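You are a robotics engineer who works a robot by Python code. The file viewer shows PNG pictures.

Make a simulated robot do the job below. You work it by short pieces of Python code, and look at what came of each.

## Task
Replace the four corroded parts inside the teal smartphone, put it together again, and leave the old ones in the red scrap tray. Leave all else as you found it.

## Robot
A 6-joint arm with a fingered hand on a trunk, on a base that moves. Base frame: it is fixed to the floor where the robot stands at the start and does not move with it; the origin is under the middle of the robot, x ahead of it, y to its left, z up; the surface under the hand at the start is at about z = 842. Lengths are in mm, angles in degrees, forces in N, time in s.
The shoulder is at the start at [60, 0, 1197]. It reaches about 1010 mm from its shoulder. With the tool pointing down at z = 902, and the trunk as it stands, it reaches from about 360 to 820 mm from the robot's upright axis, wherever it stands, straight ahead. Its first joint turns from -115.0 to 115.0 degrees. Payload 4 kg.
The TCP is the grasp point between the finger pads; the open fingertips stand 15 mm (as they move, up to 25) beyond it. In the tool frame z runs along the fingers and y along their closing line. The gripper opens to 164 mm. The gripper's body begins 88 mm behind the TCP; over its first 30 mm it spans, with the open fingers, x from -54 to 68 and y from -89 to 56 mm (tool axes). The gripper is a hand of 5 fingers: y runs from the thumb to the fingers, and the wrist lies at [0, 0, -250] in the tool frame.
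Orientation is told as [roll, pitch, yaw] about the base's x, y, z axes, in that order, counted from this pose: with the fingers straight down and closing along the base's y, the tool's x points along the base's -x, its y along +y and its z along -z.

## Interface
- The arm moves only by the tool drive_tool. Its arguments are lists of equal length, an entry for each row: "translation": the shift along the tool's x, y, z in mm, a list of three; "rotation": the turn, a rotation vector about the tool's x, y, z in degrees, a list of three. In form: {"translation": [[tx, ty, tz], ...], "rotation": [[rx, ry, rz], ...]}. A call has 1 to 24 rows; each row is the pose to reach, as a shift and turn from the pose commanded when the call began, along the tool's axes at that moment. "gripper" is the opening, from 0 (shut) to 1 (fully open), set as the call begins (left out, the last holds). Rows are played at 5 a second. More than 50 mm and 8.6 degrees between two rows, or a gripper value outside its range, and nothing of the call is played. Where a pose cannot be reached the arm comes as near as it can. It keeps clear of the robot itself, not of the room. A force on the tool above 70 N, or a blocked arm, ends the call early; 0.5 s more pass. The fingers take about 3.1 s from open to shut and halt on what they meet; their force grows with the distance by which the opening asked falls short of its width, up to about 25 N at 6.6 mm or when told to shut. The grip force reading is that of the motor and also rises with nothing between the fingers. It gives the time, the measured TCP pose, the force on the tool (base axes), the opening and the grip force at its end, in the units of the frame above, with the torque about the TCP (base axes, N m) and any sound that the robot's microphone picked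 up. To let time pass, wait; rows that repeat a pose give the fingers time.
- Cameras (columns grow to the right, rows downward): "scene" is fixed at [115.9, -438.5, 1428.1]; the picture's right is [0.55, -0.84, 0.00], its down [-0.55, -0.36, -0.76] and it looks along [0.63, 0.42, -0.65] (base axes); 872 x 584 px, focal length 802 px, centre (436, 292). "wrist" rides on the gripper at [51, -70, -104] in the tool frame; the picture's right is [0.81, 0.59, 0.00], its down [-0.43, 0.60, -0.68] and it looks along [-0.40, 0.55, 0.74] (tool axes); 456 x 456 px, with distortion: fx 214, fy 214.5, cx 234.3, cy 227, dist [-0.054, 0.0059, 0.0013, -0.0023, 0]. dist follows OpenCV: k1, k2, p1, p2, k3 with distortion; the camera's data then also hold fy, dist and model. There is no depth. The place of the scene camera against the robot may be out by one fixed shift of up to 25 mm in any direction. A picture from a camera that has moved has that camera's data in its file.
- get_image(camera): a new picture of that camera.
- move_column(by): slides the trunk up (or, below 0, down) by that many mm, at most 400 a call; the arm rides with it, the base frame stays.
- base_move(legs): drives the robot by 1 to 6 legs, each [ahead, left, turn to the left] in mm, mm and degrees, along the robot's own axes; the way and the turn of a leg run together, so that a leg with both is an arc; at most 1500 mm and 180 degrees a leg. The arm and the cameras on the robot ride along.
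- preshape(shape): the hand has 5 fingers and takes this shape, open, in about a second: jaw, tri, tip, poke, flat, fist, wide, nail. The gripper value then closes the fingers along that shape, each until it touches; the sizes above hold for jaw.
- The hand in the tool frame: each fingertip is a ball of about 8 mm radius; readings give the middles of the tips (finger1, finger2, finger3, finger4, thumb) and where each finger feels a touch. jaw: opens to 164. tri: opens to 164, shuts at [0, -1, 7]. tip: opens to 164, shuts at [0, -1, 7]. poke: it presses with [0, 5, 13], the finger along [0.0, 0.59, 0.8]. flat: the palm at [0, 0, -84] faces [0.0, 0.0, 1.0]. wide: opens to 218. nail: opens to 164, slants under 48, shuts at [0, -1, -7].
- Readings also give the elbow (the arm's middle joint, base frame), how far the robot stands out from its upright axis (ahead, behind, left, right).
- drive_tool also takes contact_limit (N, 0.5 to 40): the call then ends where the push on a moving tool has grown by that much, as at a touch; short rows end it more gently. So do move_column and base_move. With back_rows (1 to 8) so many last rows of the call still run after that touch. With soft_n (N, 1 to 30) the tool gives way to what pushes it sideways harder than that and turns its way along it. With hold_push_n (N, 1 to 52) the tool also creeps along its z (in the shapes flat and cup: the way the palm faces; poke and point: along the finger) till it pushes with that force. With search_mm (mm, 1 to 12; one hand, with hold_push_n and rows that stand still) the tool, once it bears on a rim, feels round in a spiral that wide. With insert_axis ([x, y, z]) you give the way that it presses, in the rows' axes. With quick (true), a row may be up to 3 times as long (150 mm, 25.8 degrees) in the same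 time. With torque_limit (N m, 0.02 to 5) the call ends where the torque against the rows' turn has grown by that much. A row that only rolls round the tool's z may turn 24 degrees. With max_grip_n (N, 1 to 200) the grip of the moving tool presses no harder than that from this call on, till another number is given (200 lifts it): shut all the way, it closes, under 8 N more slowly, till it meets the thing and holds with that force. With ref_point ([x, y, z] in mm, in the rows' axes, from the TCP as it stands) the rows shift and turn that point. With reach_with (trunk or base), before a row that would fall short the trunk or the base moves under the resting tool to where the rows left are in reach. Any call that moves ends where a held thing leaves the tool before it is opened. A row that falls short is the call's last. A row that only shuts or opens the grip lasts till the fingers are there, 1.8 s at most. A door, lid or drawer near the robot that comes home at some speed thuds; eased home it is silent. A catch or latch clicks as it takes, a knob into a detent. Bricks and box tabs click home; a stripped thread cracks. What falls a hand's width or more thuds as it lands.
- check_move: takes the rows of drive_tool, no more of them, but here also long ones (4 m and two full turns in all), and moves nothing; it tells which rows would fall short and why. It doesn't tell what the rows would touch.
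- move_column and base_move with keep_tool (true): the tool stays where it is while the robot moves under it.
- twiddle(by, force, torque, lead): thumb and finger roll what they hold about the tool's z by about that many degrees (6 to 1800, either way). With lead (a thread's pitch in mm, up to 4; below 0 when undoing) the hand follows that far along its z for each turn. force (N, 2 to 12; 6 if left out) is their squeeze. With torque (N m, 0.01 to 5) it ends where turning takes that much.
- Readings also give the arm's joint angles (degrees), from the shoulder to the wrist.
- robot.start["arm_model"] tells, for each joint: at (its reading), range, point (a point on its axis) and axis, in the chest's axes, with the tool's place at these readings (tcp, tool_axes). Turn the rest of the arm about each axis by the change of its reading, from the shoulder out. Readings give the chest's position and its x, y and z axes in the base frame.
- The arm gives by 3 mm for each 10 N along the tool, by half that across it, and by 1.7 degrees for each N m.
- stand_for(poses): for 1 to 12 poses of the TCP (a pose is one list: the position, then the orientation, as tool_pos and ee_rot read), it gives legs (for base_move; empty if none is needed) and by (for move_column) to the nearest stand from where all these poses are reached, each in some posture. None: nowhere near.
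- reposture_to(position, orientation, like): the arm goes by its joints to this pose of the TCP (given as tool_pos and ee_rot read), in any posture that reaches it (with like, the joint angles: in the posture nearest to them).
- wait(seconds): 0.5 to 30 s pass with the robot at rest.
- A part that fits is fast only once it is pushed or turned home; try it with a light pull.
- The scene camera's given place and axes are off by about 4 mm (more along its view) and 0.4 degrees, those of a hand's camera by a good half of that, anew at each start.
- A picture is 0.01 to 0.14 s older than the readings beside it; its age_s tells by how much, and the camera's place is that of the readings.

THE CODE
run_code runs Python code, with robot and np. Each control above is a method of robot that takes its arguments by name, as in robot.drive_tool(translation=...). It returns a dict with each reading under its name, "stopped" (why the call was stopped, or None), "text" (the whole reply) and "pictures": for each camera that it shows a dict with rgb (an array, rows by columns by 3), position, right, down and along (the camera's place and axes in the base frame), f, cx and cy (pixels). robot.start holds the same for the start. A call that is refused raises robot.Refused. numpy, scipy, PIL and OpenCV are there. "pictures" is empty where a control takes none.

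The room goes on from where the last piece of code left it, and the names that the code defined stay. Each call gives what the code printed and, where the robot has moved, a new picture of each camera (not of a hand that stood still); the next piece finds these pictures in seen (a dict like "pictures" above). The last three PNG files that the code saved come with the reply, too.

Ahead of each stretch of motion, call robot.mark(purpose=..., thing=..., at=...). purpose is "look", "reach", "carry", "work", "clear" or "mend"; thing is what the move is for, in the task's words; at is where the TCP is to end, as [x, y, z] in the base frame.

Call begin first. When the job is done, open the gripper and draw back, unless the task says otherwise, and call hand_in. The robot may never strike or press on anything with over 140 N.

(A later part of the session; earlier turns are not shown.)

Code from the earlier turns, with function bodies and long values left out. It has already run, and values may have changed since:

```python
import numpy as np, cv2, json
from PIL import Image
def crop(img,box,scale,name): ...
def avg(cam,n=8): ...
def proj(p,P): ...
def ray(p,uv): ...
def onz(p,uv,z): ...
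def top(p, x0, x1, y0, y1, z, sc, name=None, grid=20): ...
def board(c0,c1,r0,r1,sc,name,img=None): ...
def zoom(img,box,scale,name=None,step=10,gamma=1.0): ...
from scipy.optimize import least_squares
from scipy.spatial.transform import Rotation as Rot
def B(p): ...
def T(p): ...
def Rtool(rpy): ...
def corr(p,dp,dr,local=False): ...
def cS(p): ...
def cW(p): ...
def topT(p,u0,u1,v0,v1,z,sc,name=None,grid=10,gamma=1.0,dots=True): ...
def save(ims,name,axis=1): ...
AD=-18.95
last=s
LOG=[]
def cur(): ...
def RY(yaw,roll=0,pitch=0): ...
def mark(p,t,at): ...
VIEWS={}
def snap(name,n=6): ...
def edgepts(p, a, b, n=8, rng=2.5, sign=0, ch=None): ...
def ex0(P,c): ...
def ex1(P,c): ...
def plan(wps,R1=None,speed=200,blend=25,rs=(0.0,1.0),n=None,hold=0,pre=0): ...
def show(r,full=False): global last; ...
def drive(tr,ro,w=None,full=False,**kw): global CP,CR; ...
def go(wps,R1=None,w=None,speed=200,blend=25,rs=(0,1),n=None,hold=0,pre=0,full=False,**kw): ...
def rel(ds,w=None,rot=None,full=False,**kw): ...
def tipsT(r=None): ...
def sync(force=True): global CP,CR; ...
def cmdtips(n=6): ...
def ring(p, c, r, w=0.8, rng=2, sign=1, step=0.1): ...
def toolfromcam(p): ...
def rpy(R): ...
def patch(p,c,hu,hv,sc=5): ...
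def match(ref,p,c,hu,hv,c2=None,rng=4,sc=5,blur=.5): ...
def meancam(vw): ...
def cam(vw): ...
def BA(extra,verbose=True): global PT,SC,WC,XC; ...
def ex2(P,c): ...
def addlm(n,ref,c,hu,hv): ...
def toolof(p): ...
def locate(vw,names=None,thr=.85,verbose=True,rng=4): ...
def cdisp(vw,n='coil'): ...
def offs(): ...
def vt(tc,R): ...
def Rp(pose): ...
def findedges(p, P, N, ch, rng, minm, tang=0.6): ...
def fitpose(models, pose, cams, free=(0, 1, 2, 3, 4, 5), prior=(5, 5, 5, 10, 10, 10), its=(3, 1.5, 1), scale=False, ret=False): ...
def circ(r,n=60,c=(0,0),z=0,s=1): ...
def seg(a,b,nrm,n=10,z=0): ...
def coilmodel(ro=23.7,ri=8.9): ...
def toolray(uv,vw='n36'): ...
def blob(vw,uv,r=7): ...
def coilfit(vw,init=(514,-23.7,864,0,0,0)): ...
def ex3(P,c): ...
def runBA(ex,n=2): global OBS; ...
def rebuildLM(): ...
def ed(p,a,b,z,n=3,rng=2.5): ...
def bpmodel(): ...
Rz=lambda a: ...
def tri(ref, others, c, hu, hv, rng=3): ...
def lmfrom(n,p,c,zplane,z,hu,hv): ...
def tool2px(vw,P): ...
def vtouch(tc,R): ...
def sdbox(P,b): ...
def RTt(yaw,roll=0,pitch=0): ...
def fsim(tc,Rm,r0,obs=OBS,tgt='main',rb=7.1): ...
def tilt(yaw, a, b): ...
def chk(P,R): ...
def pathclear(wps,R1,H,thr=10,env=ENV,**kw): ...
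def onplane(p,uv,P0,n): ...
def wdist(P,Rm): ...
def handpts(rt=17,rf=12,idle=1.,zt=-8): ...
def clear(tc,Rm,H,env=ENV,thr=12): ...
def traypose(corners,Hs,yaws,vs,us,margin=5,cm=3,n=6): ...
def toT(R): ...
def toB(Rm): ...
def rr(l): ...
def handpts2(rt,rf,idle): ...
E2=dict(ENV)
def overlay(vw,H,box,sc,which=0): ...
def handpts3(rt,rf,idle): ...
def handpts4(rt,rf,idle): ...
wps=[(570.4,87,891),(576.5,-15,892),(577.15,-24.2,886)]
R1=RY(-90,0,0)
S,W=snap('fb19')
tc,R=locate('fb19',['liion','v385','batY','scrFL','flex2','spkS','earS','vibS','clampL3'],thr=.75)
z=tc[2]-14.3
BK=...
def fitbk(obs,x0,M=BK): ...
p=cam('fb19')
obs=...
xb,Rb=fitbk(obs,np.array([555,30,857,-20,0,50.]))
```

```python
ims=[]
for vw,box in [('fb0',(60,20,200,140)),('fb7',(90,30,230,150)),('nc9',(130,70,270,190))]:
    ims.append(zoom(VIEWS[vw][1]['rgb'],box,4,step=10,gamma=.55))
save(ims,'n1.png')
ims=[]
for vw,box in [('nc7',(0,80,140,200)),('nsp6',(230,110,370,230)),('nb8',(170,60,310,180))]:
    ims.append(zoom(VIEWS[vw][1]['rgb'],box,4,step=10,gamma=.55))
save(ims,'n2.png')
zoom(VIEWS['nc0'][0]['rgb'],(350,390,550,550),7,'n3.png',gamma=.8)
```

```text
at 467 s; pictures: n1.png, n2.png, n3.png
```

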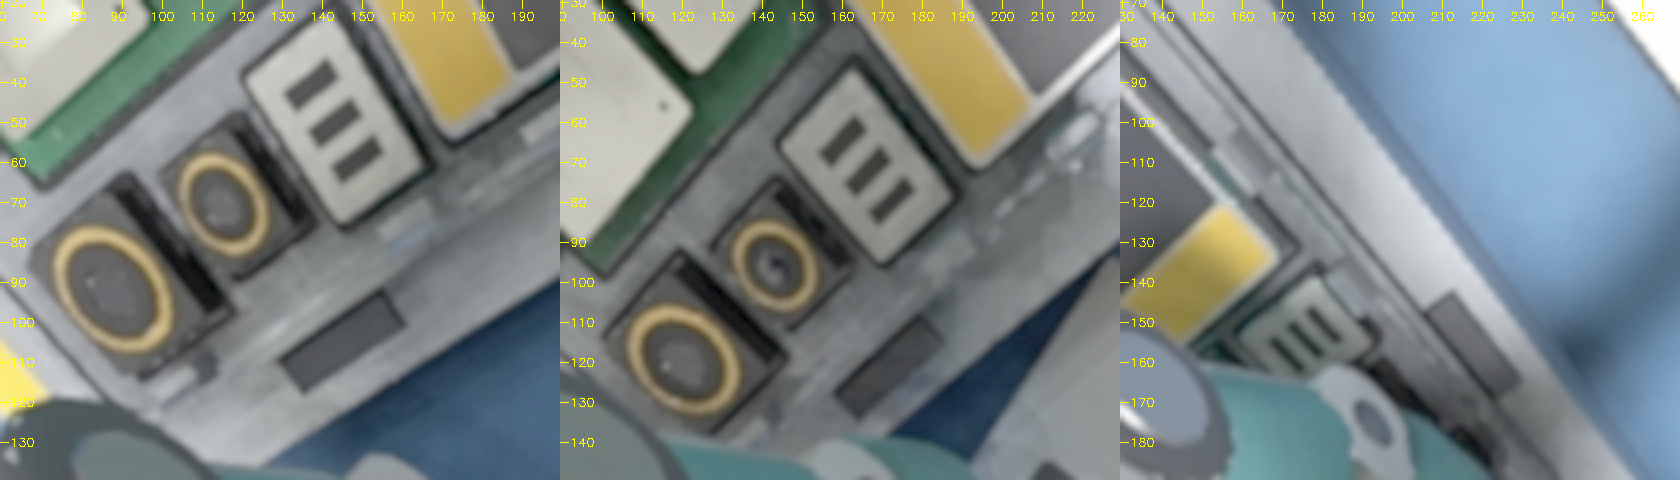

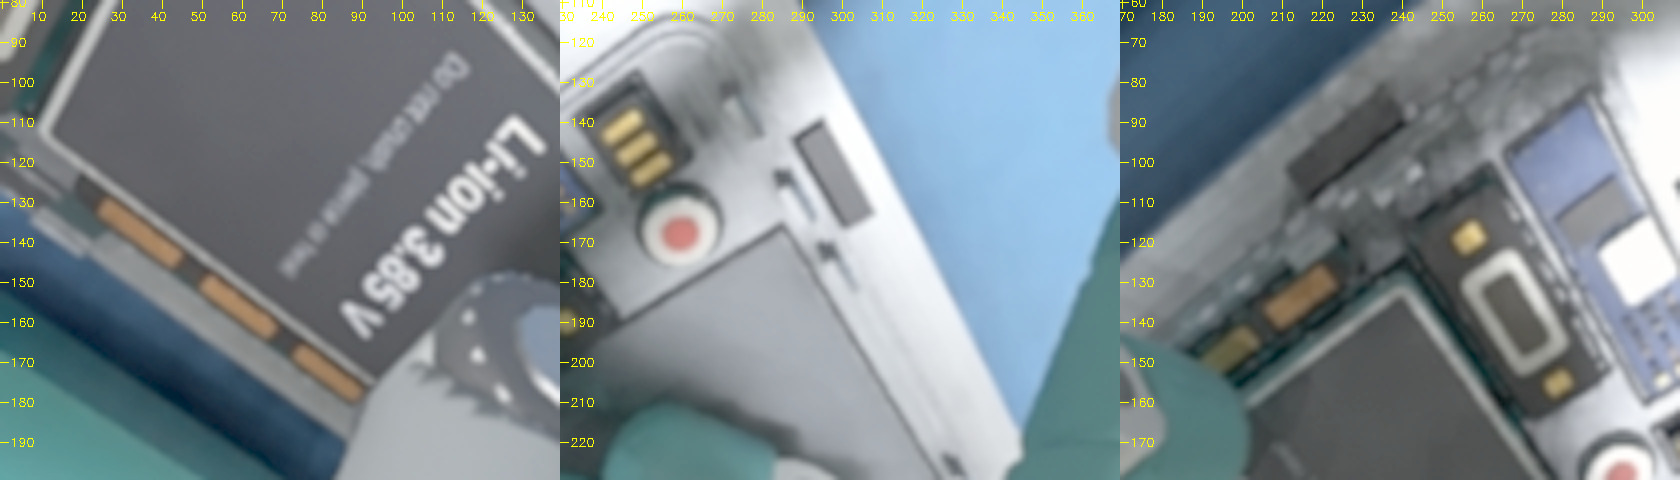

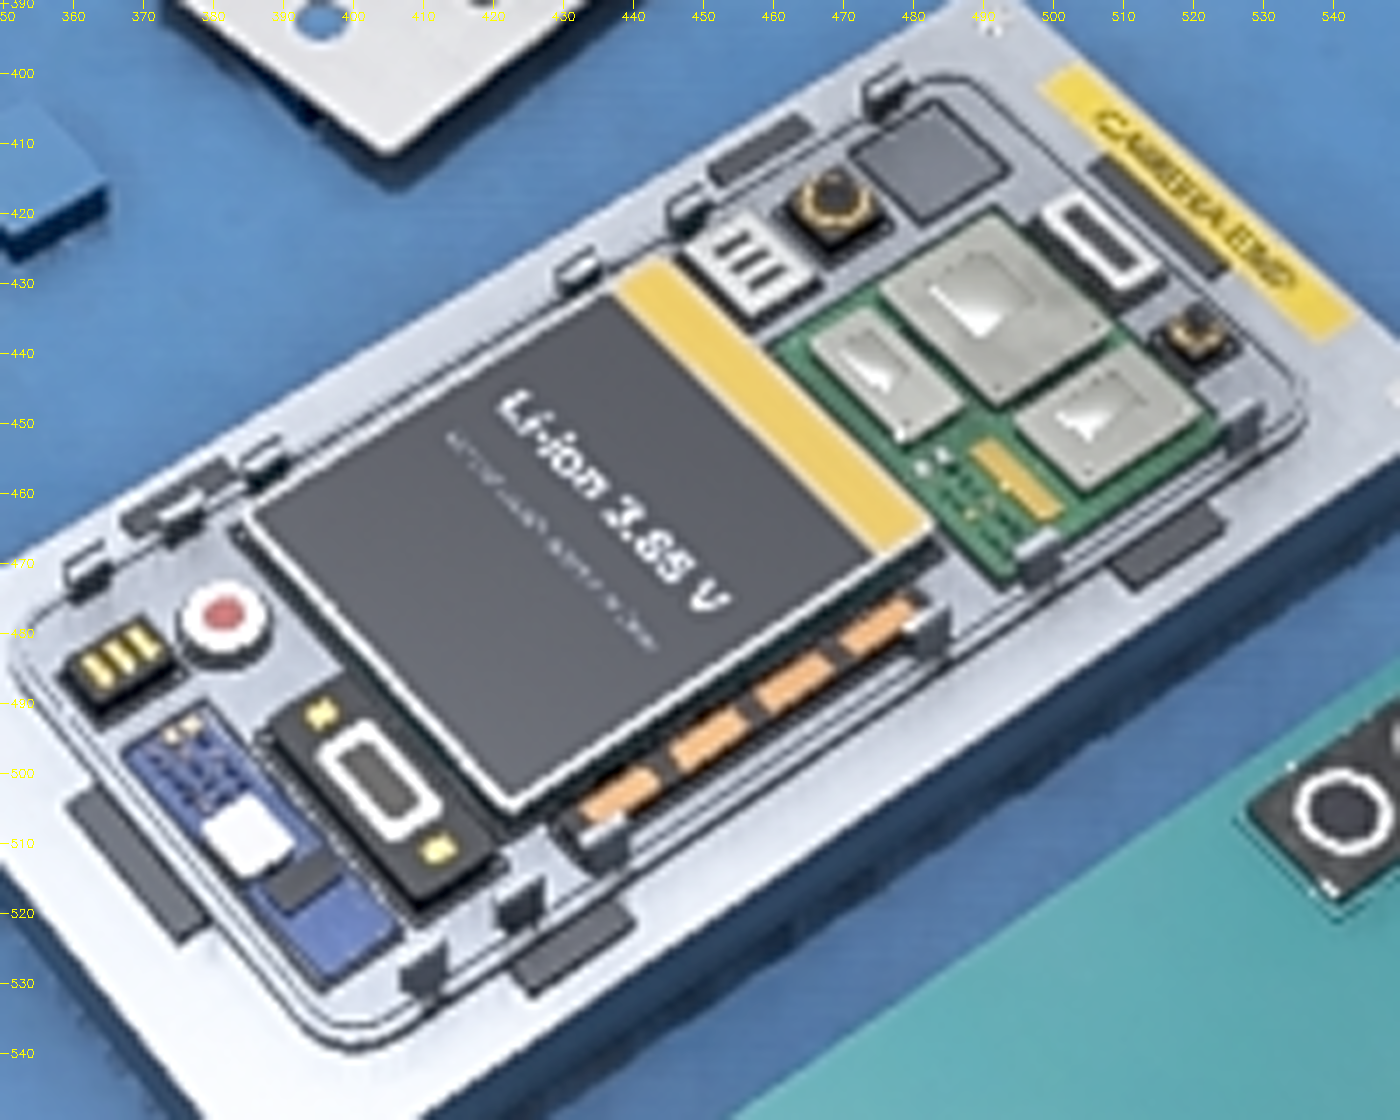

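```python
import inspect
print(E2)
print(list(VIEWS.keys())[-25:])
S,W=snap('g0',4)
Image.fromarray(S['rgb']).save('a.png'); Image.fromarray(cv2.resize(W['rgb'],None,fx=2,fy=2,interpolation=cv2.INTER_CUBIC)).save('b.png')
```

```text
(img, box, scale, name=None, step=10, gamma=1.0)
{'mat': (415, 729, -330, 279, 842.3), 'table': (405, 910, -600, 600, 840.3), 'wN': (752, 755, -310, -173, 869), 'wL': (752, 900, -176, -173, 869), 'wR': (752, 900, -310, -307, 869), 'wF': (897, 900, -310, -173, 869), 'spbat': (640, 718, -300, -267, 848.3), 'Bp': (641, 675, -154, -112, 848.3), 'pl': (648, 686, -215, -205, 848.3), 'cover': (433, 589, -171, -95, 858.5), 'jig': (429, 619, -71, 23, 854.6), 'phone': (445, 602, -61, 13.5, 865.5), 'wall': (912, 1000, -900, 600, 900), 'dark': (740, 900, -520, -378, 875), 'tw': (712, 724, -70, 50, 847)}
['nc6', 'nc7', 'nc8', 'nc9', 'nc10', 'fb0', 'fb1', 'fb2', 'fb3', 'fb4', 'fb5', 'fb6', 'fb7', 'fb8', 'fb9', 'fb10', 'fb11', 'fb12', 'fb13', 'fb14', 'fb15', 'fb16', 'fb17', 'fb18', 'fb19']
at 467 s; pictures: a.png, b.png
```

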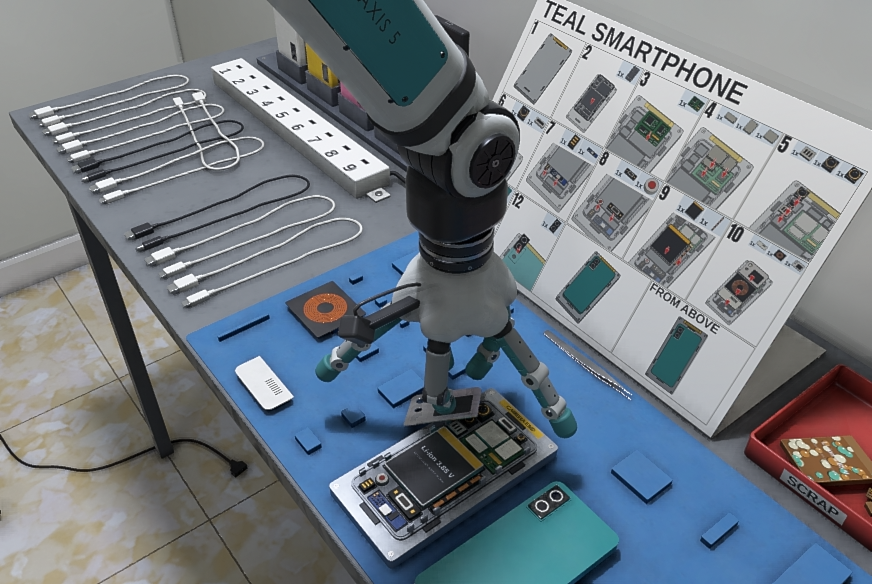

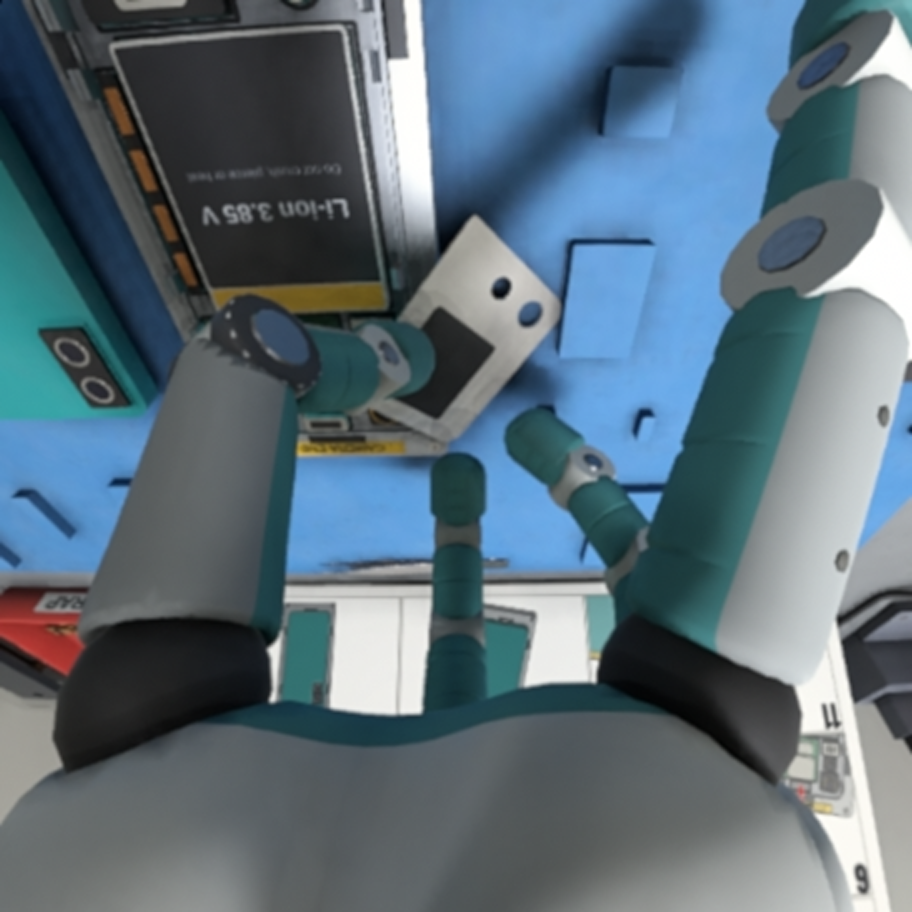

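```python
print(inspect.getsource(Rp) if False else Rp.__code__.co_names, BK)
def rect(p,c,Rm,hu=34,hv=43,sc=8,gamma=1.0,outline=True):
    us=hu-(np.arange(int(2*hu*sc))+.5)/sc; vs=hv-(np.arange(int(2*hv*sc))+.5)/sc
    U,V=np.meshgrid(us,vs,indexing='ij'); P=np.array(c)+np.stack([U,V,0*U],-1)@Rm.T
    uv=proj(p,B(P)).astype(np.float32); im=cv2.remap(p['rgb'],uv[...,0],uv[...,1],cv2.INTER_CUBIC)
    if gamma!=1: im=(255*(im/255.)**gamma).astype(np.uint8)
    if outline:
        for M,N,ch,mm in BKM:
            for q in M: cv2.circle(im,(int((hv-q[1])*sc),int((hu-q[0])*sc)),1,(255,0,255),-1)
    return im
def cat(*a): return np.concatenate([x[0] for x in a]),np.concatenate([x[1] for x in a])
def bkmodel(hu=26.15,hv=35.1,sq=(-17.5,11.7,-27.5,7.8)):
    o=cat(seg((-hu,-hv+2),(-hu,hv-2),(-1,0),24),seg((hu,-hv+8),(hu,hv-8),(1,0),20),seg((-hu+2,hv),(hu-8,hv),(0,1),16),seg((-hu+2,-hv),(hu-8,-hv),(0,-1),16))
    a,b,c,d=sq
    q=cat(seg((a,c+2),(a,d-2),(-1,0),10),seg((b,c+2),(b,d-2),(1,0),10),seg((a+2,c),(b-2,c),(0,-1),10),seg((a+2,d),(b-2,d),(0,1),10))
    h=cat(circ(5,14,(14.25,24.9)),circ(3.75,10,(-2.15,24.95)))
    return [(*o,(1,0,0),12),(*q,(-1,0,0),12),(*h,(-1,0,0),12)]
BKM=bkmodel()
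ims=[]
for vw in ['fb10','fb12','fb15']:
    print(vw,T(VIEWS[vw][2]['tool_pos']).round(1),VIEWS[vw][2]['width'])
    po,n,e=fitpose(BKM,[570.3,82.3,849.5,0,0,90],[cam(vw)],free=(0,1,5),ret=True); print(po.round(2),n,e)
    ims.append(rect(cam(vw),po[:3],Rp(po),sc=6))
save(ims,'a.png')
tc,R=locate('g0')
pb=np.r_[xb[:3],Rot.from_matrix(Rb).as_euler('xyz',degrees=True)]
print(pb, np.abs(Rp(pb)-Rb).max())
po,n,e=fitpose(BKM,pb,[cam('g0'),S],ret=True,its=(2,1.2,1)); print(po.round(2),n,e,Rp(po).round(3))
save([rect(cam('g0'),po[:3],Rp(po)),rect(S,po[:3],Rp(po))],'b.png')
```

```text
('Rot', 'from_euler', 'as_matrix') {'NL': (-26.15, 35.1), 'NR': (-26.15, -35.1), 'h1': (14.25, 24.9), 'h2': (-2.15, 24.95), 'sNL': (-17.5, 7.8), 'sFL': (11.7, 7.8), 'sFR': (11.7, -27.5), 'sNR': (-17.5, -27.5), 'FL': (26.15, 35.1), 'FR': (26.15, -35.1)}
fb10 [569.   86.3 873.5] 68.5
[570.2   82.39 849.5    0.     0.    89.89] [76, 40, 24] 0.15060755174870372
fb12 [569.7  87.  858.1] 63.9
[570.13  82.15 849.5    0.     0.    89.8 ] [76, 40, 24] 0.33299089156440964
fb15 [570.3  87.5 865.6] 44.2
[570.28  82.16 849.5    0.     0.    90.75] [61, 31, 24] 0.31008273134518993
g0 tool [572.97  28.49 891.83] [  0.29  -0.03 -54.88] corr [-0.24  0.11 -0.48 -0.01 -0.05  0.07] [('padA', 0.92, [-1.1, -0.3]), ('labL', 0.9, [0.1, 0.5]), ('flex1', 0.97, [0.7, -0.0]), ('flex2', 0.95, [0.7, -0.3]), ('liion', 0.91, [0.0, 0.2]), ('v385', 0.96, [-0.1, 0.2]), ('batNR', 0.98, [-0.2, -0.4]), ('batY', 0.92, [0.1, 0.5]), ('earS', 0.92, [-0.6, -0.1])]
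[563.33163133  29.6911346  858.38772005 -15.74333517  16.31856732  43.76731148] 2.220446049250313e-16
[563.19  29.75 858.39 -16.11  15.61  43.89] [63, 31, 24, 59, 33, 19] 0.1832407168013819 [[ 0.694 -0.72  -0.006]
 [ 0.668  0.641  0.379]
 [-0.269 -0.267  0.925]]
at 467 s; pictures: a.png, b.png
```

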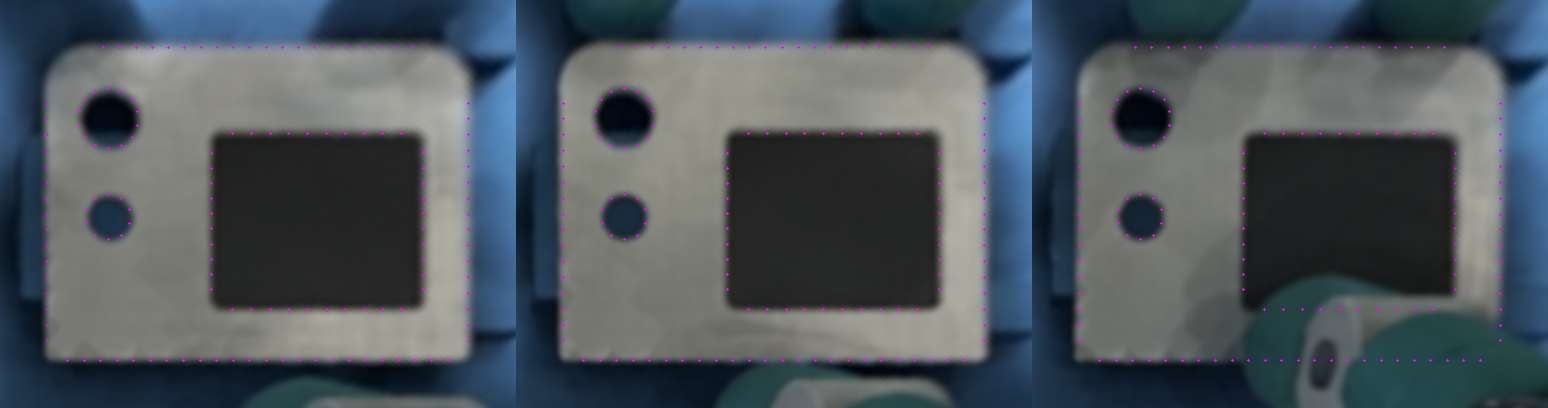

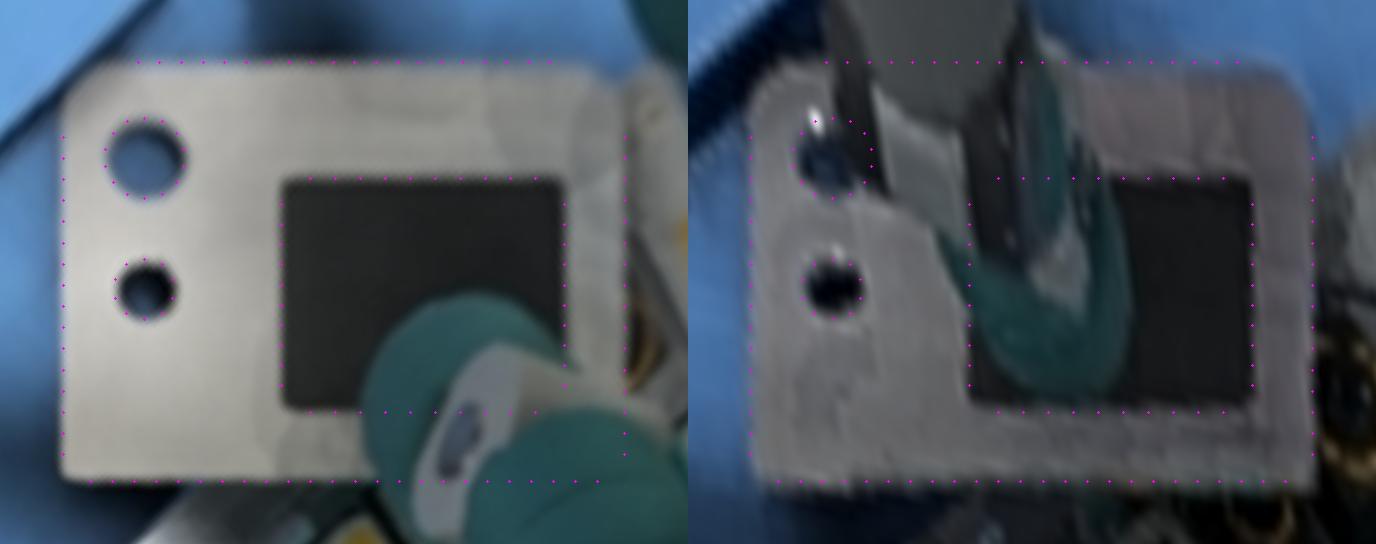

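```python
for i,l in enumerate(LOG):
    t=float(l['time']) if not isinstance(l['time'],(int,float)) else l['time']
    if t<150 or t>395:
        f=np.array(l['fingertips']); r=np.hypot(f[:,0],f[:,1])
        tch=[None if a is None else (np.array(a)-b).round(0).astype(int).tolist() for a,b in zip(l.get('touch') or [None]*5,f)]
        print(i,t,T(l['tool_pos']).round(1).tolist(),round((l['ee_rot'][2]-AD+180)%360-180),'w',l['width'],'g',l['grasp_force'],'F',T(l['force']).round(1).tolist(),'r',r[[1,2,4]].round(1).tolist(),'z',f[[1,2,4],2].tolist(),[tch[k] for k in (1,2,4)])
```

```text
-5.2, -4.8] [None, None, None]
42 81.7 [514.4, -11.9, 891.1] 0 w 47.0 g 0.0 F [-0.3, 1.5, 0.3] r [30.5, 30.6, 31.3] z [-6.9, -7.0, -7.3] [None, None, None]
43 82.6 [514.4, -11.9, 891.1] 0 w 36.2 g 0.0 F [-0.6, 0.1, 0.0] r [26.6, 26.1, 25.9] z [-7.5, -7.6, -7.2] [None, None, None]
44 86.5 [513.4, 2.2, 877.1] 0 w 120.1 g 0.0 F [-0.2, 0.2, -0.2] r [69.0, 69.2, 68.9] z [7.5, 5.9, 6.4] [None, None, None]
45 87.7 [515.1, 2.6, 870.8] 0 w 120.1 g 0.1 F [-0.9, 0.7, -0.5] r [69.0, 69.2, 68.9] z [7.5, 5.9, 6.4] [None, None, None]
46 95.4 [515.2, 0.9, 868.7] 0 w 82.4 g 2.3 F [-0.2, -3.9, 0.6] r [33.3, 33.4, 66.1] z [-3.7, -3.9, 6.2] [None, None, [0, 6, 1]]
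47 104.7 [515.2, 0.9, 868.7] 0 w 82.4 g 1.8 F [0.2, -3.1, 0.3] r [33.3, 33.4, 66.1] z [-3.7, -3.9, 6.2] [None, None, [0, 6, 1]]
48 111.8 [513.3, -0.6, 863.3] 0 w 81.8 g 2.0 F [0.7, -2.7, 1.8] r [33.3, 33.4, 64.1] z [-3.7, -3.9, 6.8] [None, None, [1, 5, 0]]
49 123.1 [513.6, -1.1, 863.0] 0 w 80.2 g 4.7 F [-0.0, -5.5, 2.6] r [30.7, 30.9, 62.5] z [-5.4, -5.7, 5.7] [None, None, [0, 5, 1]]
50 130.0 [514.7, -5.9, 864.1] 0 w 85.2 g 5.1 F [0.1, -1.5, 2.7] r [27.8, 28.3, 58.6] z [-9.0, -7.7, 6.5] [[0, -6, 6], [0, -7, 6], [0, 5, 3]]
51 131.8 [513.9, -6.9, 866.1] 0 w 84.8 g 4.5 F [-0.5, -3.2, 1.7] r [28.5, 28.3, 56.7] z [-8.1, -7.7, 5.5] [[0, -4, 6], [-1, -6, 6], [0, 2, 4]]
52 133.2 [514.2, -10.1, 866.8] 0 w 85.0 g 5.3 F [-1.0, -1.0, 0.1] r [28.2, 28.3, 54.7] z [-7.8, -7.7, 6.1] [[1, -5, 6], [0, -4, 6], [0, 2, -2]]
53 134.7 [512.2, -9.2, 887.1] 0 w 86.6 g 4.7 F [-1.4, 0.3, -0.6] r [28.2, 28.3, 53.6] z [-7.8, -7.7, 6.4] [[1, -5, 6], [-2, -4, 6], [-1, 2, -12]]
54 137.8 [553.0, 237.6, 864.1] 0 w 85.8 g 3.3 F [0.3, 0.0, -0.6] r [28.9, 28.8, 55.6] z [-7.9, -7.8, 5.7] [[1, -5, 6], [0, -5, 5], [0, 4, -11]]
55 139.7 [552.9, 236.0, 854.5] 0 w 86.5 g 2.4 F [0.1, 0.1, 1.7] r [28.9, 28.8, 55.6] z [-7.9, -7.8, 5.7] [[0, -5, 6], [-1, -5, 6], [1, -2, 6]]
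56 141.3 [553.4, 235.0, 857.8] 0 w 113.7 g 0.1 F [-0.6, 0.5, -0.4] r [64.7, 65.4, 65.0] z [6.0, 6.6, 7.0] [None, None, None]
57 143.5 [521.8, 112.7, 903.8] -35 w 113.7 g 0.1 F [-1.3, 0.9, 0.2] r [65.2, 65.4, 65.0] z [5.9, 6.6, 7.0] [None, None, None]
58 146.8 [470.9, -23.6, 876.8] -90 w 38.3 g 0.0 F [0.1, 0.6, -0.6] r [27.2, 27.1, 26.9] z [-7.9, -7.3, -6.8] [None, None, None]
59 147.7 [469.2, -24.6, 867.3] -90 w 38.3 g 0.0 F [0.6, -0.4, 0.2] r [27.2, 27.1, 26.9] z [-7.9, -7.3, -6.8] [None, None, None]
60 149.2 [468.8, -24.1, 862.9] -90 w 38.5 g 0.1 F [-0.1, 0.4, 0.5] r [27.2, 27.1, 26.9] z [-7.9, -8.1, -6.8] [None, [-2, -7, 8], None]
159 396.1 [513.0, -15.2, 870.9] 0 w 55.0 g 4.8 F [-0.8, 0.1, -0.1] r [34.8, 34.9, 35.3] z [-4.0, -2.6, -3.2] [[1, -5, 8], [-2, -7, 7], [2, 2, 8]]
160 397.3 [512.2, -14.4, 868.7] 0 w 54.5 g 4.1 F [-0.5, -1.1, 0.8] r [34.8, 34.7, 35.3] z [-4.0, -3.3, -3.2] [[1, -6, 7], [-2, -5, 8], [1, 2, 8]]
161 398.8 [513.1, -13.4, 874.5] 0 w 58.0 g 0.0 F [0.1, 0.3, 0.8] r [37.2, 36.0, 36.9] z [-0.9, -1.3, -1.1] [None, None, None]
162 401.6 [513.1, -20.6, 867.0] 0 w 23.0 g 0.0 F [-0.4, 0.6, 0.3] r [19.0, 18.8, 19.6] z [-7.9, -7.6, -6.9] [None, None, None]
163 403.2 [512.5, -21.5, 863.7] 0 w 23.5 g 0.1 F [-0.1, -0.0, 8.4] r [19.0, 18.8, 19.1] z [-7.9, -7.6, -7.3] [[-1, 0, 8], [0, 0, 8], [1, 0, 7]]
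164 408.9 [699.9, -156.3, 862.7] -87 w 23.4 g 0.0 F [-0.5, 0.2, -0.4] r [19.1, 19.9, 19.9] z [-6.8, -7.0, -6.7] [None, None, None]
165 410.0 [702.7, -155.0, 850.5] -87 w 16.8 g 0.1 F [-0.1, -0.0, 0.1] r [16.0, 16.7, 15.9] z [-6.3, -6.8, -7.7] [None, None, None]
166 411.6 [704.2, -156.1, 847.5] -87 w 16.8 g 0.0 F [-0.5, -0.3, 1.6] r [16.0, 16.7, 15.9] z [-6.3, -6.8, -7.7] [None, None, [2, -12, 4]]
167 413.3 [704.1, -156.6, 847.6] -84 w 15.3 g 0.1 F [-0.5, -0.4, 2.4] r [16.0, 16.7, 15.4] z [-6.3, -6.8, -7.2] [None, None, [4, -12, 4]]
168 414.6 [704.3, -156.3, 847.0] -84 w 17.9 g 0.1 F [1.8, -1.7, 2.7] r [16.0, 16.7, 17.8] z [-6.3, -6.8, -7.6] [None, None, [4, -11, 4]]
169 415.9 [704.0, -156.0, 847.3] -84 w 10.7 g 4.0 F [-2.1, -1.0, 5.3] r [13.6, 12.8, 14.4] z [-6.9, -7.5, -8.2] [[0, -5, 7], [0, -6, 7], [0, 5, 7]]
170 417.4 [702.9, -156.6, 852.6] -84 w 10.6 g 3.8 F [-0.3, -0.6, 0.3] r [13.6, 12.8, 14.2] z [-6.9, -7.5, -7.4] [[-1, -6, 6], [0, -6, 7], [0, 5, 6]]
171 420.7 [588.7, 1.5, 870.7] -90 w 9.5 g 3.7 F [0.3, -0.8, -0.9] r [13.6, 13.3, 14.2] z [-6.7, -6.9, -7.4] [[-1, -6, 7], [2, -6, 7], [0, 5, 8]]
172 422.1 [589.7, 0.4, 863.7] -90 w 9.9 g 3.4 F [-0.2, -0.9, 2.2] r [13.5, 12.9, 14.2] z [-6.0, -7.0, -7.4] [[-1, -7, 6], [0, -6, 8], [0, 3, 8]]
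173 423.4 [588.7, 1.2, 862.7] -90 w 16.8 g 0.1 F [-0.0, -0.5, 2.3] r [16.3, 16.7, 17.1] z [-5.7, -7.0, -7.7] [None, None, [0, 0, 8]]
174 424.5 [600.9, 0.9, 865.9] -90 w 15.9 g 0.0 F [0.3, -0.5, 0.6] r [16.7, 16.7, 17.0] z [-6.3, -7.0, -7.2] [None, None, None]
175 426.4 [601.0, -1.5, 863.1] -90 w 17.1 g 0.0 F [-1.0, 1.0, 7.5] r [16.7, 15.9, 14.7] z [-6.3, -8.5, -8.9] [None, None, [0, -1, 8]]
176 427.5 [601.6, 2.6, 875.3] -90 w 16.0 g 0.0 F [0.3, -0.8, 0.1] r [16.7, 15.9, 15.8] z [-6.3, -8.5, -7.1] [None, None, None]
177 431.6 [563.4, 88.0, 866.1] 9 w 53.5 g 0.0 F [0.4, 0.7, -0.2] r [35.0, 34.8, 34.8] z [-4.1, -3.3, -3.6] [None, None, None]
178 433.2 [564.0, 88.6, 852.1] 9 w 53.5 g 0.1 F [-0.4, -0.0, 0.9] r [35.0, 34.8, 34.8] z [-4.1, -3.3, -3.6] [None, None, None]
179 434.4 [564.8, 89.1, 852.2] 9 w 53.5 g 0.1 F [0.1, -0.5, 0.4] r [35.0, 34.8, 34.8] z [-4.1, -3.3, -3.6] [None, None, None]
180 435.7 [565.1, 88.8, 851.9] 9 w 45.6 g 0.0 F [-0.5, 1.3, 4.6] r [29.4, 30.3, 35.2] z [-5.9, -5.9, -5.2] [[2, -4, 7], [1, -4, 6], [1, 4, 8]]
181 436.2 [565.0, 88.9, 852.4] 9 w 43.7 g 0.1 F [-0.6, 2.0, 5.5] r [28.3, 29.6, 35.8] z [-7.2, -4.6, -3.8] [None, [-1, -6, 7], [1, 3, 7]]
182 437.8 [562.4, 84.2, 850.6] 12 w 55.2 g 0.0 F [-0.1, -1.0, 0.2] r [35.6, 35.7, 36.3] z [-4.1, -3.6, -2.8] [None, None, None]
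183 441.2 [563.0, 89.3, 852.4] 12 w 0.0 g 4.4 F [-1.9, 4.9, 8.4] r [7.1, 7.6, 8.0] z [-3.8, -4.3, -6.8] [None, [7, -3, 5], None]
184 442.4 [563.3, 91.0, 865.8] 12 w 0.0 g 4.5 F [-0.3, 0.1, 0.0] r [7.1, 6.8, 8.0] z [-3.8, -3.0, -6.8] [None, None, None]
185 443.7 [578.2, 74.4, 873.2] 0 w 66.0 g 0.1 F [0.6, -0.5, -0.4] r [40.8, 41.2, 39.5] z [2.9, 2.8, 2.7] [None, None, None]
186 445.3 [578.5, 75.5, 857.5] 0 w 65.9 g 0.1 F [-0.6, 0.5, 0.1] r [40.8, 41.2, 41.1] z [2.9, 2.8, 2.8] [None, None, [0, -10, -1]]
187 447.8 [572.4, 97.6, 862.1] 0 w 66.0 g 0.1 F [-0.5, -0.6, -0.5] r [40.8, 41.2, 41.1] z [2.9, 2.8, 2.8] [None, None, [-1, 0, 8]]
188 448.9 [569.0, 87.4, 886.0] 0 w 66.0 g 0.0 F [1.5, 0.6, 0.2] r [40.8, 41.2, 41.1] z [2.9, 2.8, 2.8] [None, None, None]
189 449.8 [569.3, 86.8, 885.8] 0 w 154.6 g 0.1 F [-0.2, -0.8, 0.1] r [88.9, 88.1, 89.4] z [7.7, 7.2, 7.1] [None, None, None]
190 452.0 [569.0, 86.3, 873.5] 0 w 68.5 g 0.1 F [-0.5, -0.9, -1.2] r [39.5, 38.8, 44.5] z [5.9, 5.9, 6.1] [None, None, None]
191 453.1 [570.3, 89.4, 867.1] 0 w 64.2 g 0.0 F [-0.2, -0.5, -0.5] r [38.8, 39.4, 39.2] z [5.9, 7.1, 6.2] [None, None, None]
192 454.9 [569.7, 87.0, 858.1] 0 w 63.9 g 0.1 F [-0.3, -0.3, 1.7] r [39.0, 39.4, 39.2] z [6.9, 7.1, 6.2] [[0, -2, 9], None, None]
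193 457.0 [569.6, 87.2, 858.2] 0 w 56.1 g 4.0 F [0.3, 1.0, 0.7] r [34.7, 35.1, 34.8] z [6.1, 5.5, 6.1] [[1, -5, 2], [-1, -6, 2], [0, 5, 3]]
194 458.4 [570.5, 88.0, 865.0] 0 w 49.0 g 4.1 F [0.2, -0.3, -0.5] r [30.3, 32.1, 31.4] z [6.6, 5.7, 6.7] [None, None, None]
195 459.6 [570.3, 87.5, 865.6] 0 w 44.2 g 0.1 F [-0.2, 0.6, 0.5] r [29.9, 30.3, 29.8] z [6.9, 6.7, 6.8] [None, None, [2, -3, 10]]
196 461.4 [570.9, 87.1, 863.7] 0 w 47.9 g 0.0 F [-0.0, 0.1, 1.3] r [32.3, 32.2, 32.2] z [6.6, 6.0, 6.9] [None, None, [0, 1, 7]]
197 462.9 [571.0, 87.3, 863.6] 0 w 43.5 g 3.3 F [0.9, 0.4, 4.5] r [29.8, 29.1, 28.4] z [8.2, 7.1, 6.8] [[1, -4, 6], [-3, -2, 7], [-2, -2, 8]]
198 464.4 [570.8, 88.0, 869.0] 0 w 43.2 g 3.6 F [-0.1, 0.2, 0.3] r [29.8, 29.1, 28.4] z [8.2, 7.1, 6.8] [[2, -3, 6], [-3, -3, 7], [-3, -1, 8]]
199 467.1 [573.1, 28.6, 892.3] -55 w 36.9 g 3.4 F [0.1, -0.5, 1.9] r [23.8, 25.3, 25.7] z [5.4, 5.3, 6.1] [None, None, None]
at 467 s; pictures: none, as the robot has not moved
```

```python
def pl(a,b):
  for i,l in enumerate(LOG):
    if a<=i<=b:
        t=l['time']
        f=np.array(l['fingertips']); r=np.hypot(f[:,0],f[:,1])
        tch=[None if a_ is None else (np.array(a_)-b_).round(0).astype(int).tolist() for a_,b_ in zip(l.get('touch') or [None]*5,f)]
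        print(i,t,T(l['tool_pos']).round(1).tolist(),round((l['ee_rot'][2]-AD+180)%360-180),'w',l['width'],'g',l['grasp_force'],'F',T(l['force']).round(1).tolist(),'r',r[[1,2,4]].round(1).tolist(),'z',f[[1,2,4],2].tolist(),[tch[k] for k in (1,2,4)])
pl(58,82); print(); pl(20,42); print(); pl(152,160)
```

```text
58 146.8 [470.9, -23.6, 876.8] -90 w 38.3 g 0.0 F [0.1, 0.6, -0.6] r [27.2, 27.1, 26.9] z [-7.9, -7.3, -6.8] [None, None, None]
59 147.7 [469.2, -24.6, 867.3] -90 w 38.3 g 0.0 F [0.6, -0.4, 0.2] r [27.2, 27.1, 26.9] z [-7.9, -7.3, -6.8] [None, None, None]
60 149.2 [468.8, -24.1, 862.9] -90 w 38.5 g 0.1 F [-0.1, 0.4, 0.5] r [27.2, 27.1, 26.9] z [-7.9, -8.1, -6.8] [None, [-2, -7, 8], None]
61 150.7 [467.7, -25.0, 862.9] -90 w 28.2 g 3.5 F [0.7, -0.4, 1.8] r [20.0, 18.4, 23.9] z [-8.2, -8.2, -8.5] [[-1, -6, 6], [-2, -4, 7], [0, 5, 7]]
62 152.6 [468.7, -23.3, 874.4] -90 w 27.6 g 3.3 F [0.7, 0.9, -0.6] r [18.4, 18.1, 23.9] z [-8.0, -7.7, -8.5] [[2, -5, 6], [0, -5, 6], [1, 4, 8]]
63 155.5 [449.0, 166.2, 856.2] -90 w 26.2 g 3.4 F [0.7, -0.7, -1.0] r [18.4, 18.1, 23.9] z [-8.0, -7.7, -7.2] [[0, -6, 6], [0, -6, 6], [-2, 4, 6]]
64 157.6 [449.4, 167.2, 848.6] -90 w 27.8 g 3.9 F [1.0, 0.5, 0.5] r [18.4, 18.1, 24.3] z [-8.0, -7.7, -7.8] [[1, -5, 7], [0, -4, 6], [-2, 5, 6]]
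65 159.4 [450.2, 167.0, 847.3] -90 w 39.3 g 0.1 F [0.6, -0.3, -0.2] r [28.0, 29.2, 28.0] z [-7.9, -7.5, -7.1] [None, None, None]
66 160.2 [447.4, 166.9, 869.3] -90 w 39.3 g 0.0 F [0.2, -0.3, 0.6] r [28.0, 29.2, 28.0] z [-7.9, -7.5, -7.1] [None, None, None]
67 162.6 [575.4, -24.4, 878.8] -90 w 63.0 g 0.1 F [-0.1, -0.3, -0.2] r [39.5, 39.5, 39.9] z [1.6, 1.9, 1.9] [None, None, None]
68 163.9 [578.9, -23.4, 870.1] -90 w 56.4 g 0.0 F [0.6, 1.5, -0.4] r [36.9, 37.8, 36.5] z [-1.7, -2.3, -1.9] [None, None, None]
69 165.8 [577.0, -23.5, 866.7] -90 w 56.6 g 0.0 F [-0.4, -1.2, 1.3] r [36.9, 37.8, 36.5] z [-1.7, -2.3, -1.9] [None, None, [-2, 1, 9]]
70 172.3 [578.3, -24.4, 863.6] -90 w 20.8 g 4.9 F [1.9, -0.5, 0.9] r [32.0, 31.1, 4.3] z [-7.6, -7.6, -8.5] [[1, -5, 6], [-1, -5, 7], None]
71 181.6 [576.1, -24.5, 866.5] -90 w 54.2 g 0.1 F [0.3, 0.3, 1.2] r [34.6, 36.3, 34.9] z [-4.0, -3.6, -3.8] [[1, -5, 5], None, None]
72 182.9 [578.8, -23.7, 866.2] -90 w 54.0 g 0.0 F [0.1, 0.6, 2.6] r [34.9, 35.0, 34.9] z [-4.4, -4.1, -3.8] [None, None, [0, 2, 8]]
73 184.0 [578.1, -24.6, 865.5] -90 w 50.9 g 4.4 F [0.4, -0.6, 3.7] r [32.3, 33.2, 33.2] z [-5.9, -5.4, -5.5] [[0, -5, 5], [0, -6, 6], [0, 4, 8]]
74 185.2 [576.4, -24.5, 864.9] -90 w 49.9 g 4.4 F [-2.4, -1.3, 4.9] r [32.4, 31.7, 32.1] z [-4.7, -6.4, -6.2] [[1, -5, 6], [-2, -4, 6], [2, 2, 8]]
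75 187.7 [578.5, -26.0, 876.6] -90 w 50.1 g 4.6 F [-0.7, -0.4, 0.7] r [32.4, 33.0, 32.1] z [-4.7, -6.2, -6.2] [[0, -5, 5], [-1, -4, 6], [1, 2, 8]]
76 191.7 [554.1, 87.0, 858.1] 0 w 50.1 g 4.7 F [0.3, 0.2, 0.4] r [32.4, 33.0, 32.1] z [-4.7, -6.2, -6.2] [[2, -6, 4], [0, -5, 6], [1, 2, 7]]
77 193.3 [558.8, 85.8, 850.2] 0 w 50.1 g 4.4 F [-0.5, -0.8, -0.6] r [32.4, 33.0, 32.1] z [-4.7, -5.2, -6.2] [[2, -4, 4], [-1, -4, 6], [2, 2, 7]]
78 193.9 [558.8, 85.8, 850.3] 0 w 50.1 g 4.5 F [-0.3, 0.6, 0.3] r [32.4, 33.0, 32.1] z [-4.7, -5.2, -6.2] [[1, -4, 5], [0, -5, 4], [2, 2, 8]]
79 195.6 [559.6, 85.5, 851.6] 0 w 56.7 g 0.0 F [-0.2, -0.5, -0.3] r [36.7, 36.4, 36.9] z [-2.4, -1.8, -1.7] [None, None, None]
80 196.5 [559.4, 85.5, 867.8] 0 w 56.8 g 0.1 F [0.1, -0.3, 0.8] r [36.7, 36.4, 36.0] z [-2.4, -1.8, -1.6] [None, None, None]
81 201.0 [593.7, 0.5, 882.9] -90 w 27.4 g 0.1 F [0.2, -0.3, -0.8] r [21.8, 20.8, 21.6] z [-8.1, -8.4, -7.6] [None, None, None]
82 202.1 [589.6, 1.1, 863.4] -90 w 13.9 g 0.0 F [-0.5, -0.5, -0.3] r [11.9, 12.6, 12.6] z [-8.8, -9.5, -9.6] [None, None, None]

20 38.8 [518.2, -19.7, 904.8] 0 w 92.6 g 0.0 F [0.3, -0.3, -0.1] r [54.1, 53.2, 55.8] z [5.7, 5.9, 7.4] [None, None, None]
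21 39.7 [518.3, -19.8, 904.8] 0 w 163.2 g 0.1 F [0.6, 0.2, -0.3] r [88.2, 90.3, 90.5] z [7.0, 6.9, 7.0] [None, None, None]
22 41.2 [512.9, -4.1, 877.5] 0 w 114.8 g 6.4 F [-0.1, -0.3, 0.5] r [62.3, 62.7, 68.1] z [6.9, 6.4, 8.1] [None, None, None]
23 43.4 [513.5, -4.7, 869.3] 0 w 112.6 g 0.0 F [0.2, -0.8, 0.6] r [62.3, 62.7, 64.2] z [6.9, 6.4, 6.4] [None, None, None]
24 45.0 [513.1, -4.0, 868.2] 0 w 91.4 g 0.0 F [0.4, 0.1, -0.4] r [44.5, 45.2, 64.6] z [6.4, 7.7, 7.0] [None, None, [0, 4, 5]]
25 46.9 [512.1, -4.5, 869.8] 0 w 74.1 g 6.1 F [-0.8, -3.3, -0.9] r [28.0, 28.0, 60.1] z [6.5, 4.8, 5.8] [[3, -6, 4], [-4, -5, 1], [0, 6, 0]]
26 48.3 [513.9, -3.4, 869.8] 0 w 75.2 g 6.1 F [-0.6, -5.8, 1.3] r [27.0, 27.0, 61.7] z [5.1, 6.4, 7.4] [[1, -5, 6], [-4, -6, 0], [0, 6, -1]]
27 49.2 [512.5, -3.8, 870.2] 0 w 74.6 g 9.3 F [0.9, -2.2, 0.3] r [27.9, 28.4, 60.1] z [4.1, 5.3, 6.6] [[2, -5, 8], [-1, -6, 3], [-1, 6, -1]]
28 50.9 [512.2, -5.0, 875.0] 0 w 72.6 g 4.8 F [-0.6, -3.7, 2.5] r [25.7, 27.4, 58.0] z [5.5, 4.6, 6.2] [None, None, [1, 3, 5]]
29 52.0 [513.4, -5.1, 875.1] 0 w 69.5 g 5.4 F [0.7, -2.8, 2.0] r [25.8, 27.0, 56.9] z [4.6, 5.1, 6.6] [None, [0, -6, 6], [0, 4, 5]]
30 53.3 [512.3, -4.0, 877.1] 0 w 61.2 g 9.9 F [-1.2, -0.4, 6.4] r [22.4, 23.4, 51.3] z [5.2, 4.9, 6.1] [[1, -3, 6], [-1, -4, 6], [3, -2, 6]]
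31 56.0 [513.8, -3.1, 883.7] 0 w 59.1 g 10.0 F [0.8, 0.7, 0.8] r [21.4, 21.8, 50.1] z [4.7, 5.4, 5.9] [[2, -3, 8], [-2, -2, 8], [4, -3, 8]]
32 57.1 [518.8, 10.5, 901.0] 0 w 40.1 g 0.1 F [-0.9, -0.2, -0.1] r [17.9, 16.7, 38.8] z [7.1, 6.1, 6.5] [None, None, None]
33 63.1 [513.8, 1.7, 883.8] 0 w 120.9 g 0.1 F [1.2, 0.9, -0.1] r [68.2, 68.3, 69.0] z [7.2, 6.6, 7.4] [None, None, None]
34 64.9 [513.0, 1.9, 870.7] 0 w 120.9 g 0.1 F [-0.6, -0.8, 0.7] r [68.2, 68.3, 69.0] z [7.2, 6.6, 7.4] [None, None, None]
35 69.7 [515.6, 0.4, 872.5] 0 w 71.7 g 4.2 F [0.5, -3.1, 2.6] r [24.2, 24.3, 62.4] z [6.5, 5.9, 6.7] [[0, -7, 0], [0, -6, 1], [0, 4, 3]]
36 70.8 [514.7, -1.5, 870.5] 0 w 71.3 g 4.0 F [-0.6, -0.4, 2.1] r [24.2, 25.5, 62.4] z [6.5, 5.4, 6.7] [[0, -6, -1], [2, -6, -1], [0, 5, 2]]
37 72.7 [514.3, -1.8, 881.7] 0 w 57.7 g 4.2 F [0.3, -0.1, -0.1] r [20.9, 20.8, 47.2] z [4.6, 5.2, 6.7] [None, None, None]
38 74.1 [514.2, -1.7, 881.8] 0 w 154.3 g 0.1 F [-0.0, -0.9, 0.4] r [86.1, 86.8, 89.3] z [8.1, 8.0, 6.5] [None, None, None]
39 78.1 [514.3, -11.8, 891.0] 0 w 71.6 g 0.0 F [-0.6, -0.0, -0.7] r [44.2, 43.8, 44.4] z [6.1, 6.6, 6.0] [None, None, None]
40 79.4 [514.3, -11.9, 891.1] 0 w 61.7 g 0.1 F [0.0, 1.2, 0.3] r [35.6, 35.3, 32.9] z [0.5, 1.5, -0.4] [None, None, None]
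41 80.7 [514.4, -11.9, 891.1] 0 w 51.2 g 0.0 F [-0.0, 1.3, 0.5] r [33.9, 33.0, 33.7] z [-5.3, -5.2, -4.8] [None, None, None]
42 81.7 [514.4, -11.9, 891.1] 0 w 47.0 g 0.0 F [-0.3, 1.5, 0.3] r [30.5, 30.6, 31.3] z [-6.9, -7.0, -7.3] [None, None, None]

152 379.3 [484.4, -35.0, 861.6] -90 w 18.0 g 0.1 F [-0.6, 0.1, 5.7] r [17.0, 17.6, 14.9] z [-6.6, -7.7, -9.4] [None, None, [0, -1, 8]]
153 384.9 [674.0, -281.4, 875.4] 12 w 56.0 g 0.2 F [-0.1, 0.1, 0.8] r [35.7, 36.1, 37.4] z [-3.3, -2.3, -2.5] [None, None, None]
154 386.2 [677.6, -280.2, 864.4] 12 w 56.0 g 0.1 F [0.4, -0.6, 0.2] r [35.7, 36.1, 37.4] z [-3.3, -2.3, -2.5] [None, None, None]
155 387.8 [678.2, -278.9, 858.0] 12 w 56.0 g 0.0 F [-0.2, -0.4, 1.1] r [35.7, 36.1, 35.2] z [-3.3, -2.3, -1.8] [None, None, [0, 1, 7]]
156 389.3 [678.2, -279.0, 857.7] 12 w 54.1 g 4.5 F [0.2, 1.3, 2.5] r [35.6, 35.1, 35.1] z [-4.0, -4.1, -3.1] [[1, -6, 8], [-2, -6, 8], [1, 2, 8]]
157 390.6 [678.1, -281.4, 866.0] 12 w 54.0 g 4.2 F [0.5, 0.4, -1.2] r [33.7, 34.7, 35.8] z [-4.8, -4.1, -3.6] [[1, -7, 9], [-2, -6, 8], [2, 2, 9]]
158 395.0 [512.5, -14.7, 878.1] 0 w 54.3 g 4.7 F [1.0, 0.2, -0.5] r [34.5, 34.0, 35.8] z [-3.7, -3.4, -3.6] [[1, -6, 8], [-2, -4, 8], [3, 2, 10]]
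159 396.1 [513.0, -15.2, 870.9] 0 w 55.0 g 4.8 F [-0.8, 0.1, -0.1] r [34.8, 34.9, 35.3] z [-4.0, -2.6, -3.2] [[1, -5, 8], [-2, -7, 7], [2, 2, 8]]
160 397.3 [512.2, -14.4, 868.7] 0 w 54.5 g 4.1 F [-0.5, -1.1, 0.8] r [34.8, 34.7, 35.3] z [-4.0, -3.3, -3.2] [[1, -6, 7], [-2, -5, 8], [1, 2, 8]]
at 467 s; pictures: none, as the robot has not moved
```

```python
pb=po.copy(); Rb=Rp(pb); cb=pb[:3]
def RB(Rm): return np.stack([B(c) for c in Rm.T],1)
def RTof(R): return np.stack([T(c) for c in R.T],1)
ub,vb,nb=Rb.T
Rg=Rot.from_rotvec(1.2*ub,degrees=True).as_matrix()@np.stack([vb,ub,-nb],1)
G=cb-9.5*vb+3.6*ub
print(G.round(2),Rg.round(3))
tips=np.array([[20.6,28.3,-3.8],[-20.6,28.3,-3.8],[0,-35,-3.8],[112,-36,-10],[-112,-36,-10],[0,-33.2,4.8],[5,-33.2,4.8],[-5,-33.2,4.8]])
print((G+tips@Rg.T).round(1))
print(chk(G+10*nb,RB(Rg))); print(chk(G,RB(Rg)))
print(LOG[72]['fingertips'],LOG[74]['fingertips'],LOG[178]['fingertips'])
```

```text
[572.53  26.07 859.96] [[-0.72   0.694 -0.009]
 [ 0.648  0.668 -0.366]
 [-0.248 -0.269 -0.931]]
[[577.4  59.7 850.8]
 [607.   33.  861. ]
 [548.3   4.1 872.9]
 [467.   78.3 851.2]
 [628.2 -66.9 906.7]
 [549.4   2.1 864.4]
 [545.8   5.4 863.2]
 [553.   -1.1 865.7]]
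every row is in reach
fingertips at the last pose, as now bent (base frame): [[470.0, -78.0, 859.0], [561.0, -141.0, 854.0], [575.0, -165.0, 861.0], [572.0, -262.0, 911.0], [529.0, -170.0, 871.0]]
every row is in reach
fingertips at the last pose, as now bent (base frame): [[469.0, -81.0, 849.0], [560.0, -144.0, 845.0], [574.0, -169.0, 852.0], [571.0, -266.0, 902.0], [528.0, -174.0, 861.0]]
[[112.8, -36.8, -11.5], [21.1, 27.8, -4.4], [-21.1, 27.9, -4.1], [-111.5, -36.8, -10.9], [-0.5, -34.9, -3.8]] [[95.5, -30.8, 2.2], [18.0, 27.0, -4.7], [-17.5, 26.4, -6.4], [-100.6, -32.7, -1.0], [0.4, -32.1, -6.2]] [[112.4, -36.3, -10.3], [21.2, 27.8, -4.1], [-21.1, 27.7, -3.3], [-107.7, -35.0, -5.5], [-0.1, -34.8, -3.6]]
at 467 s; pictures: scene, wrist
```

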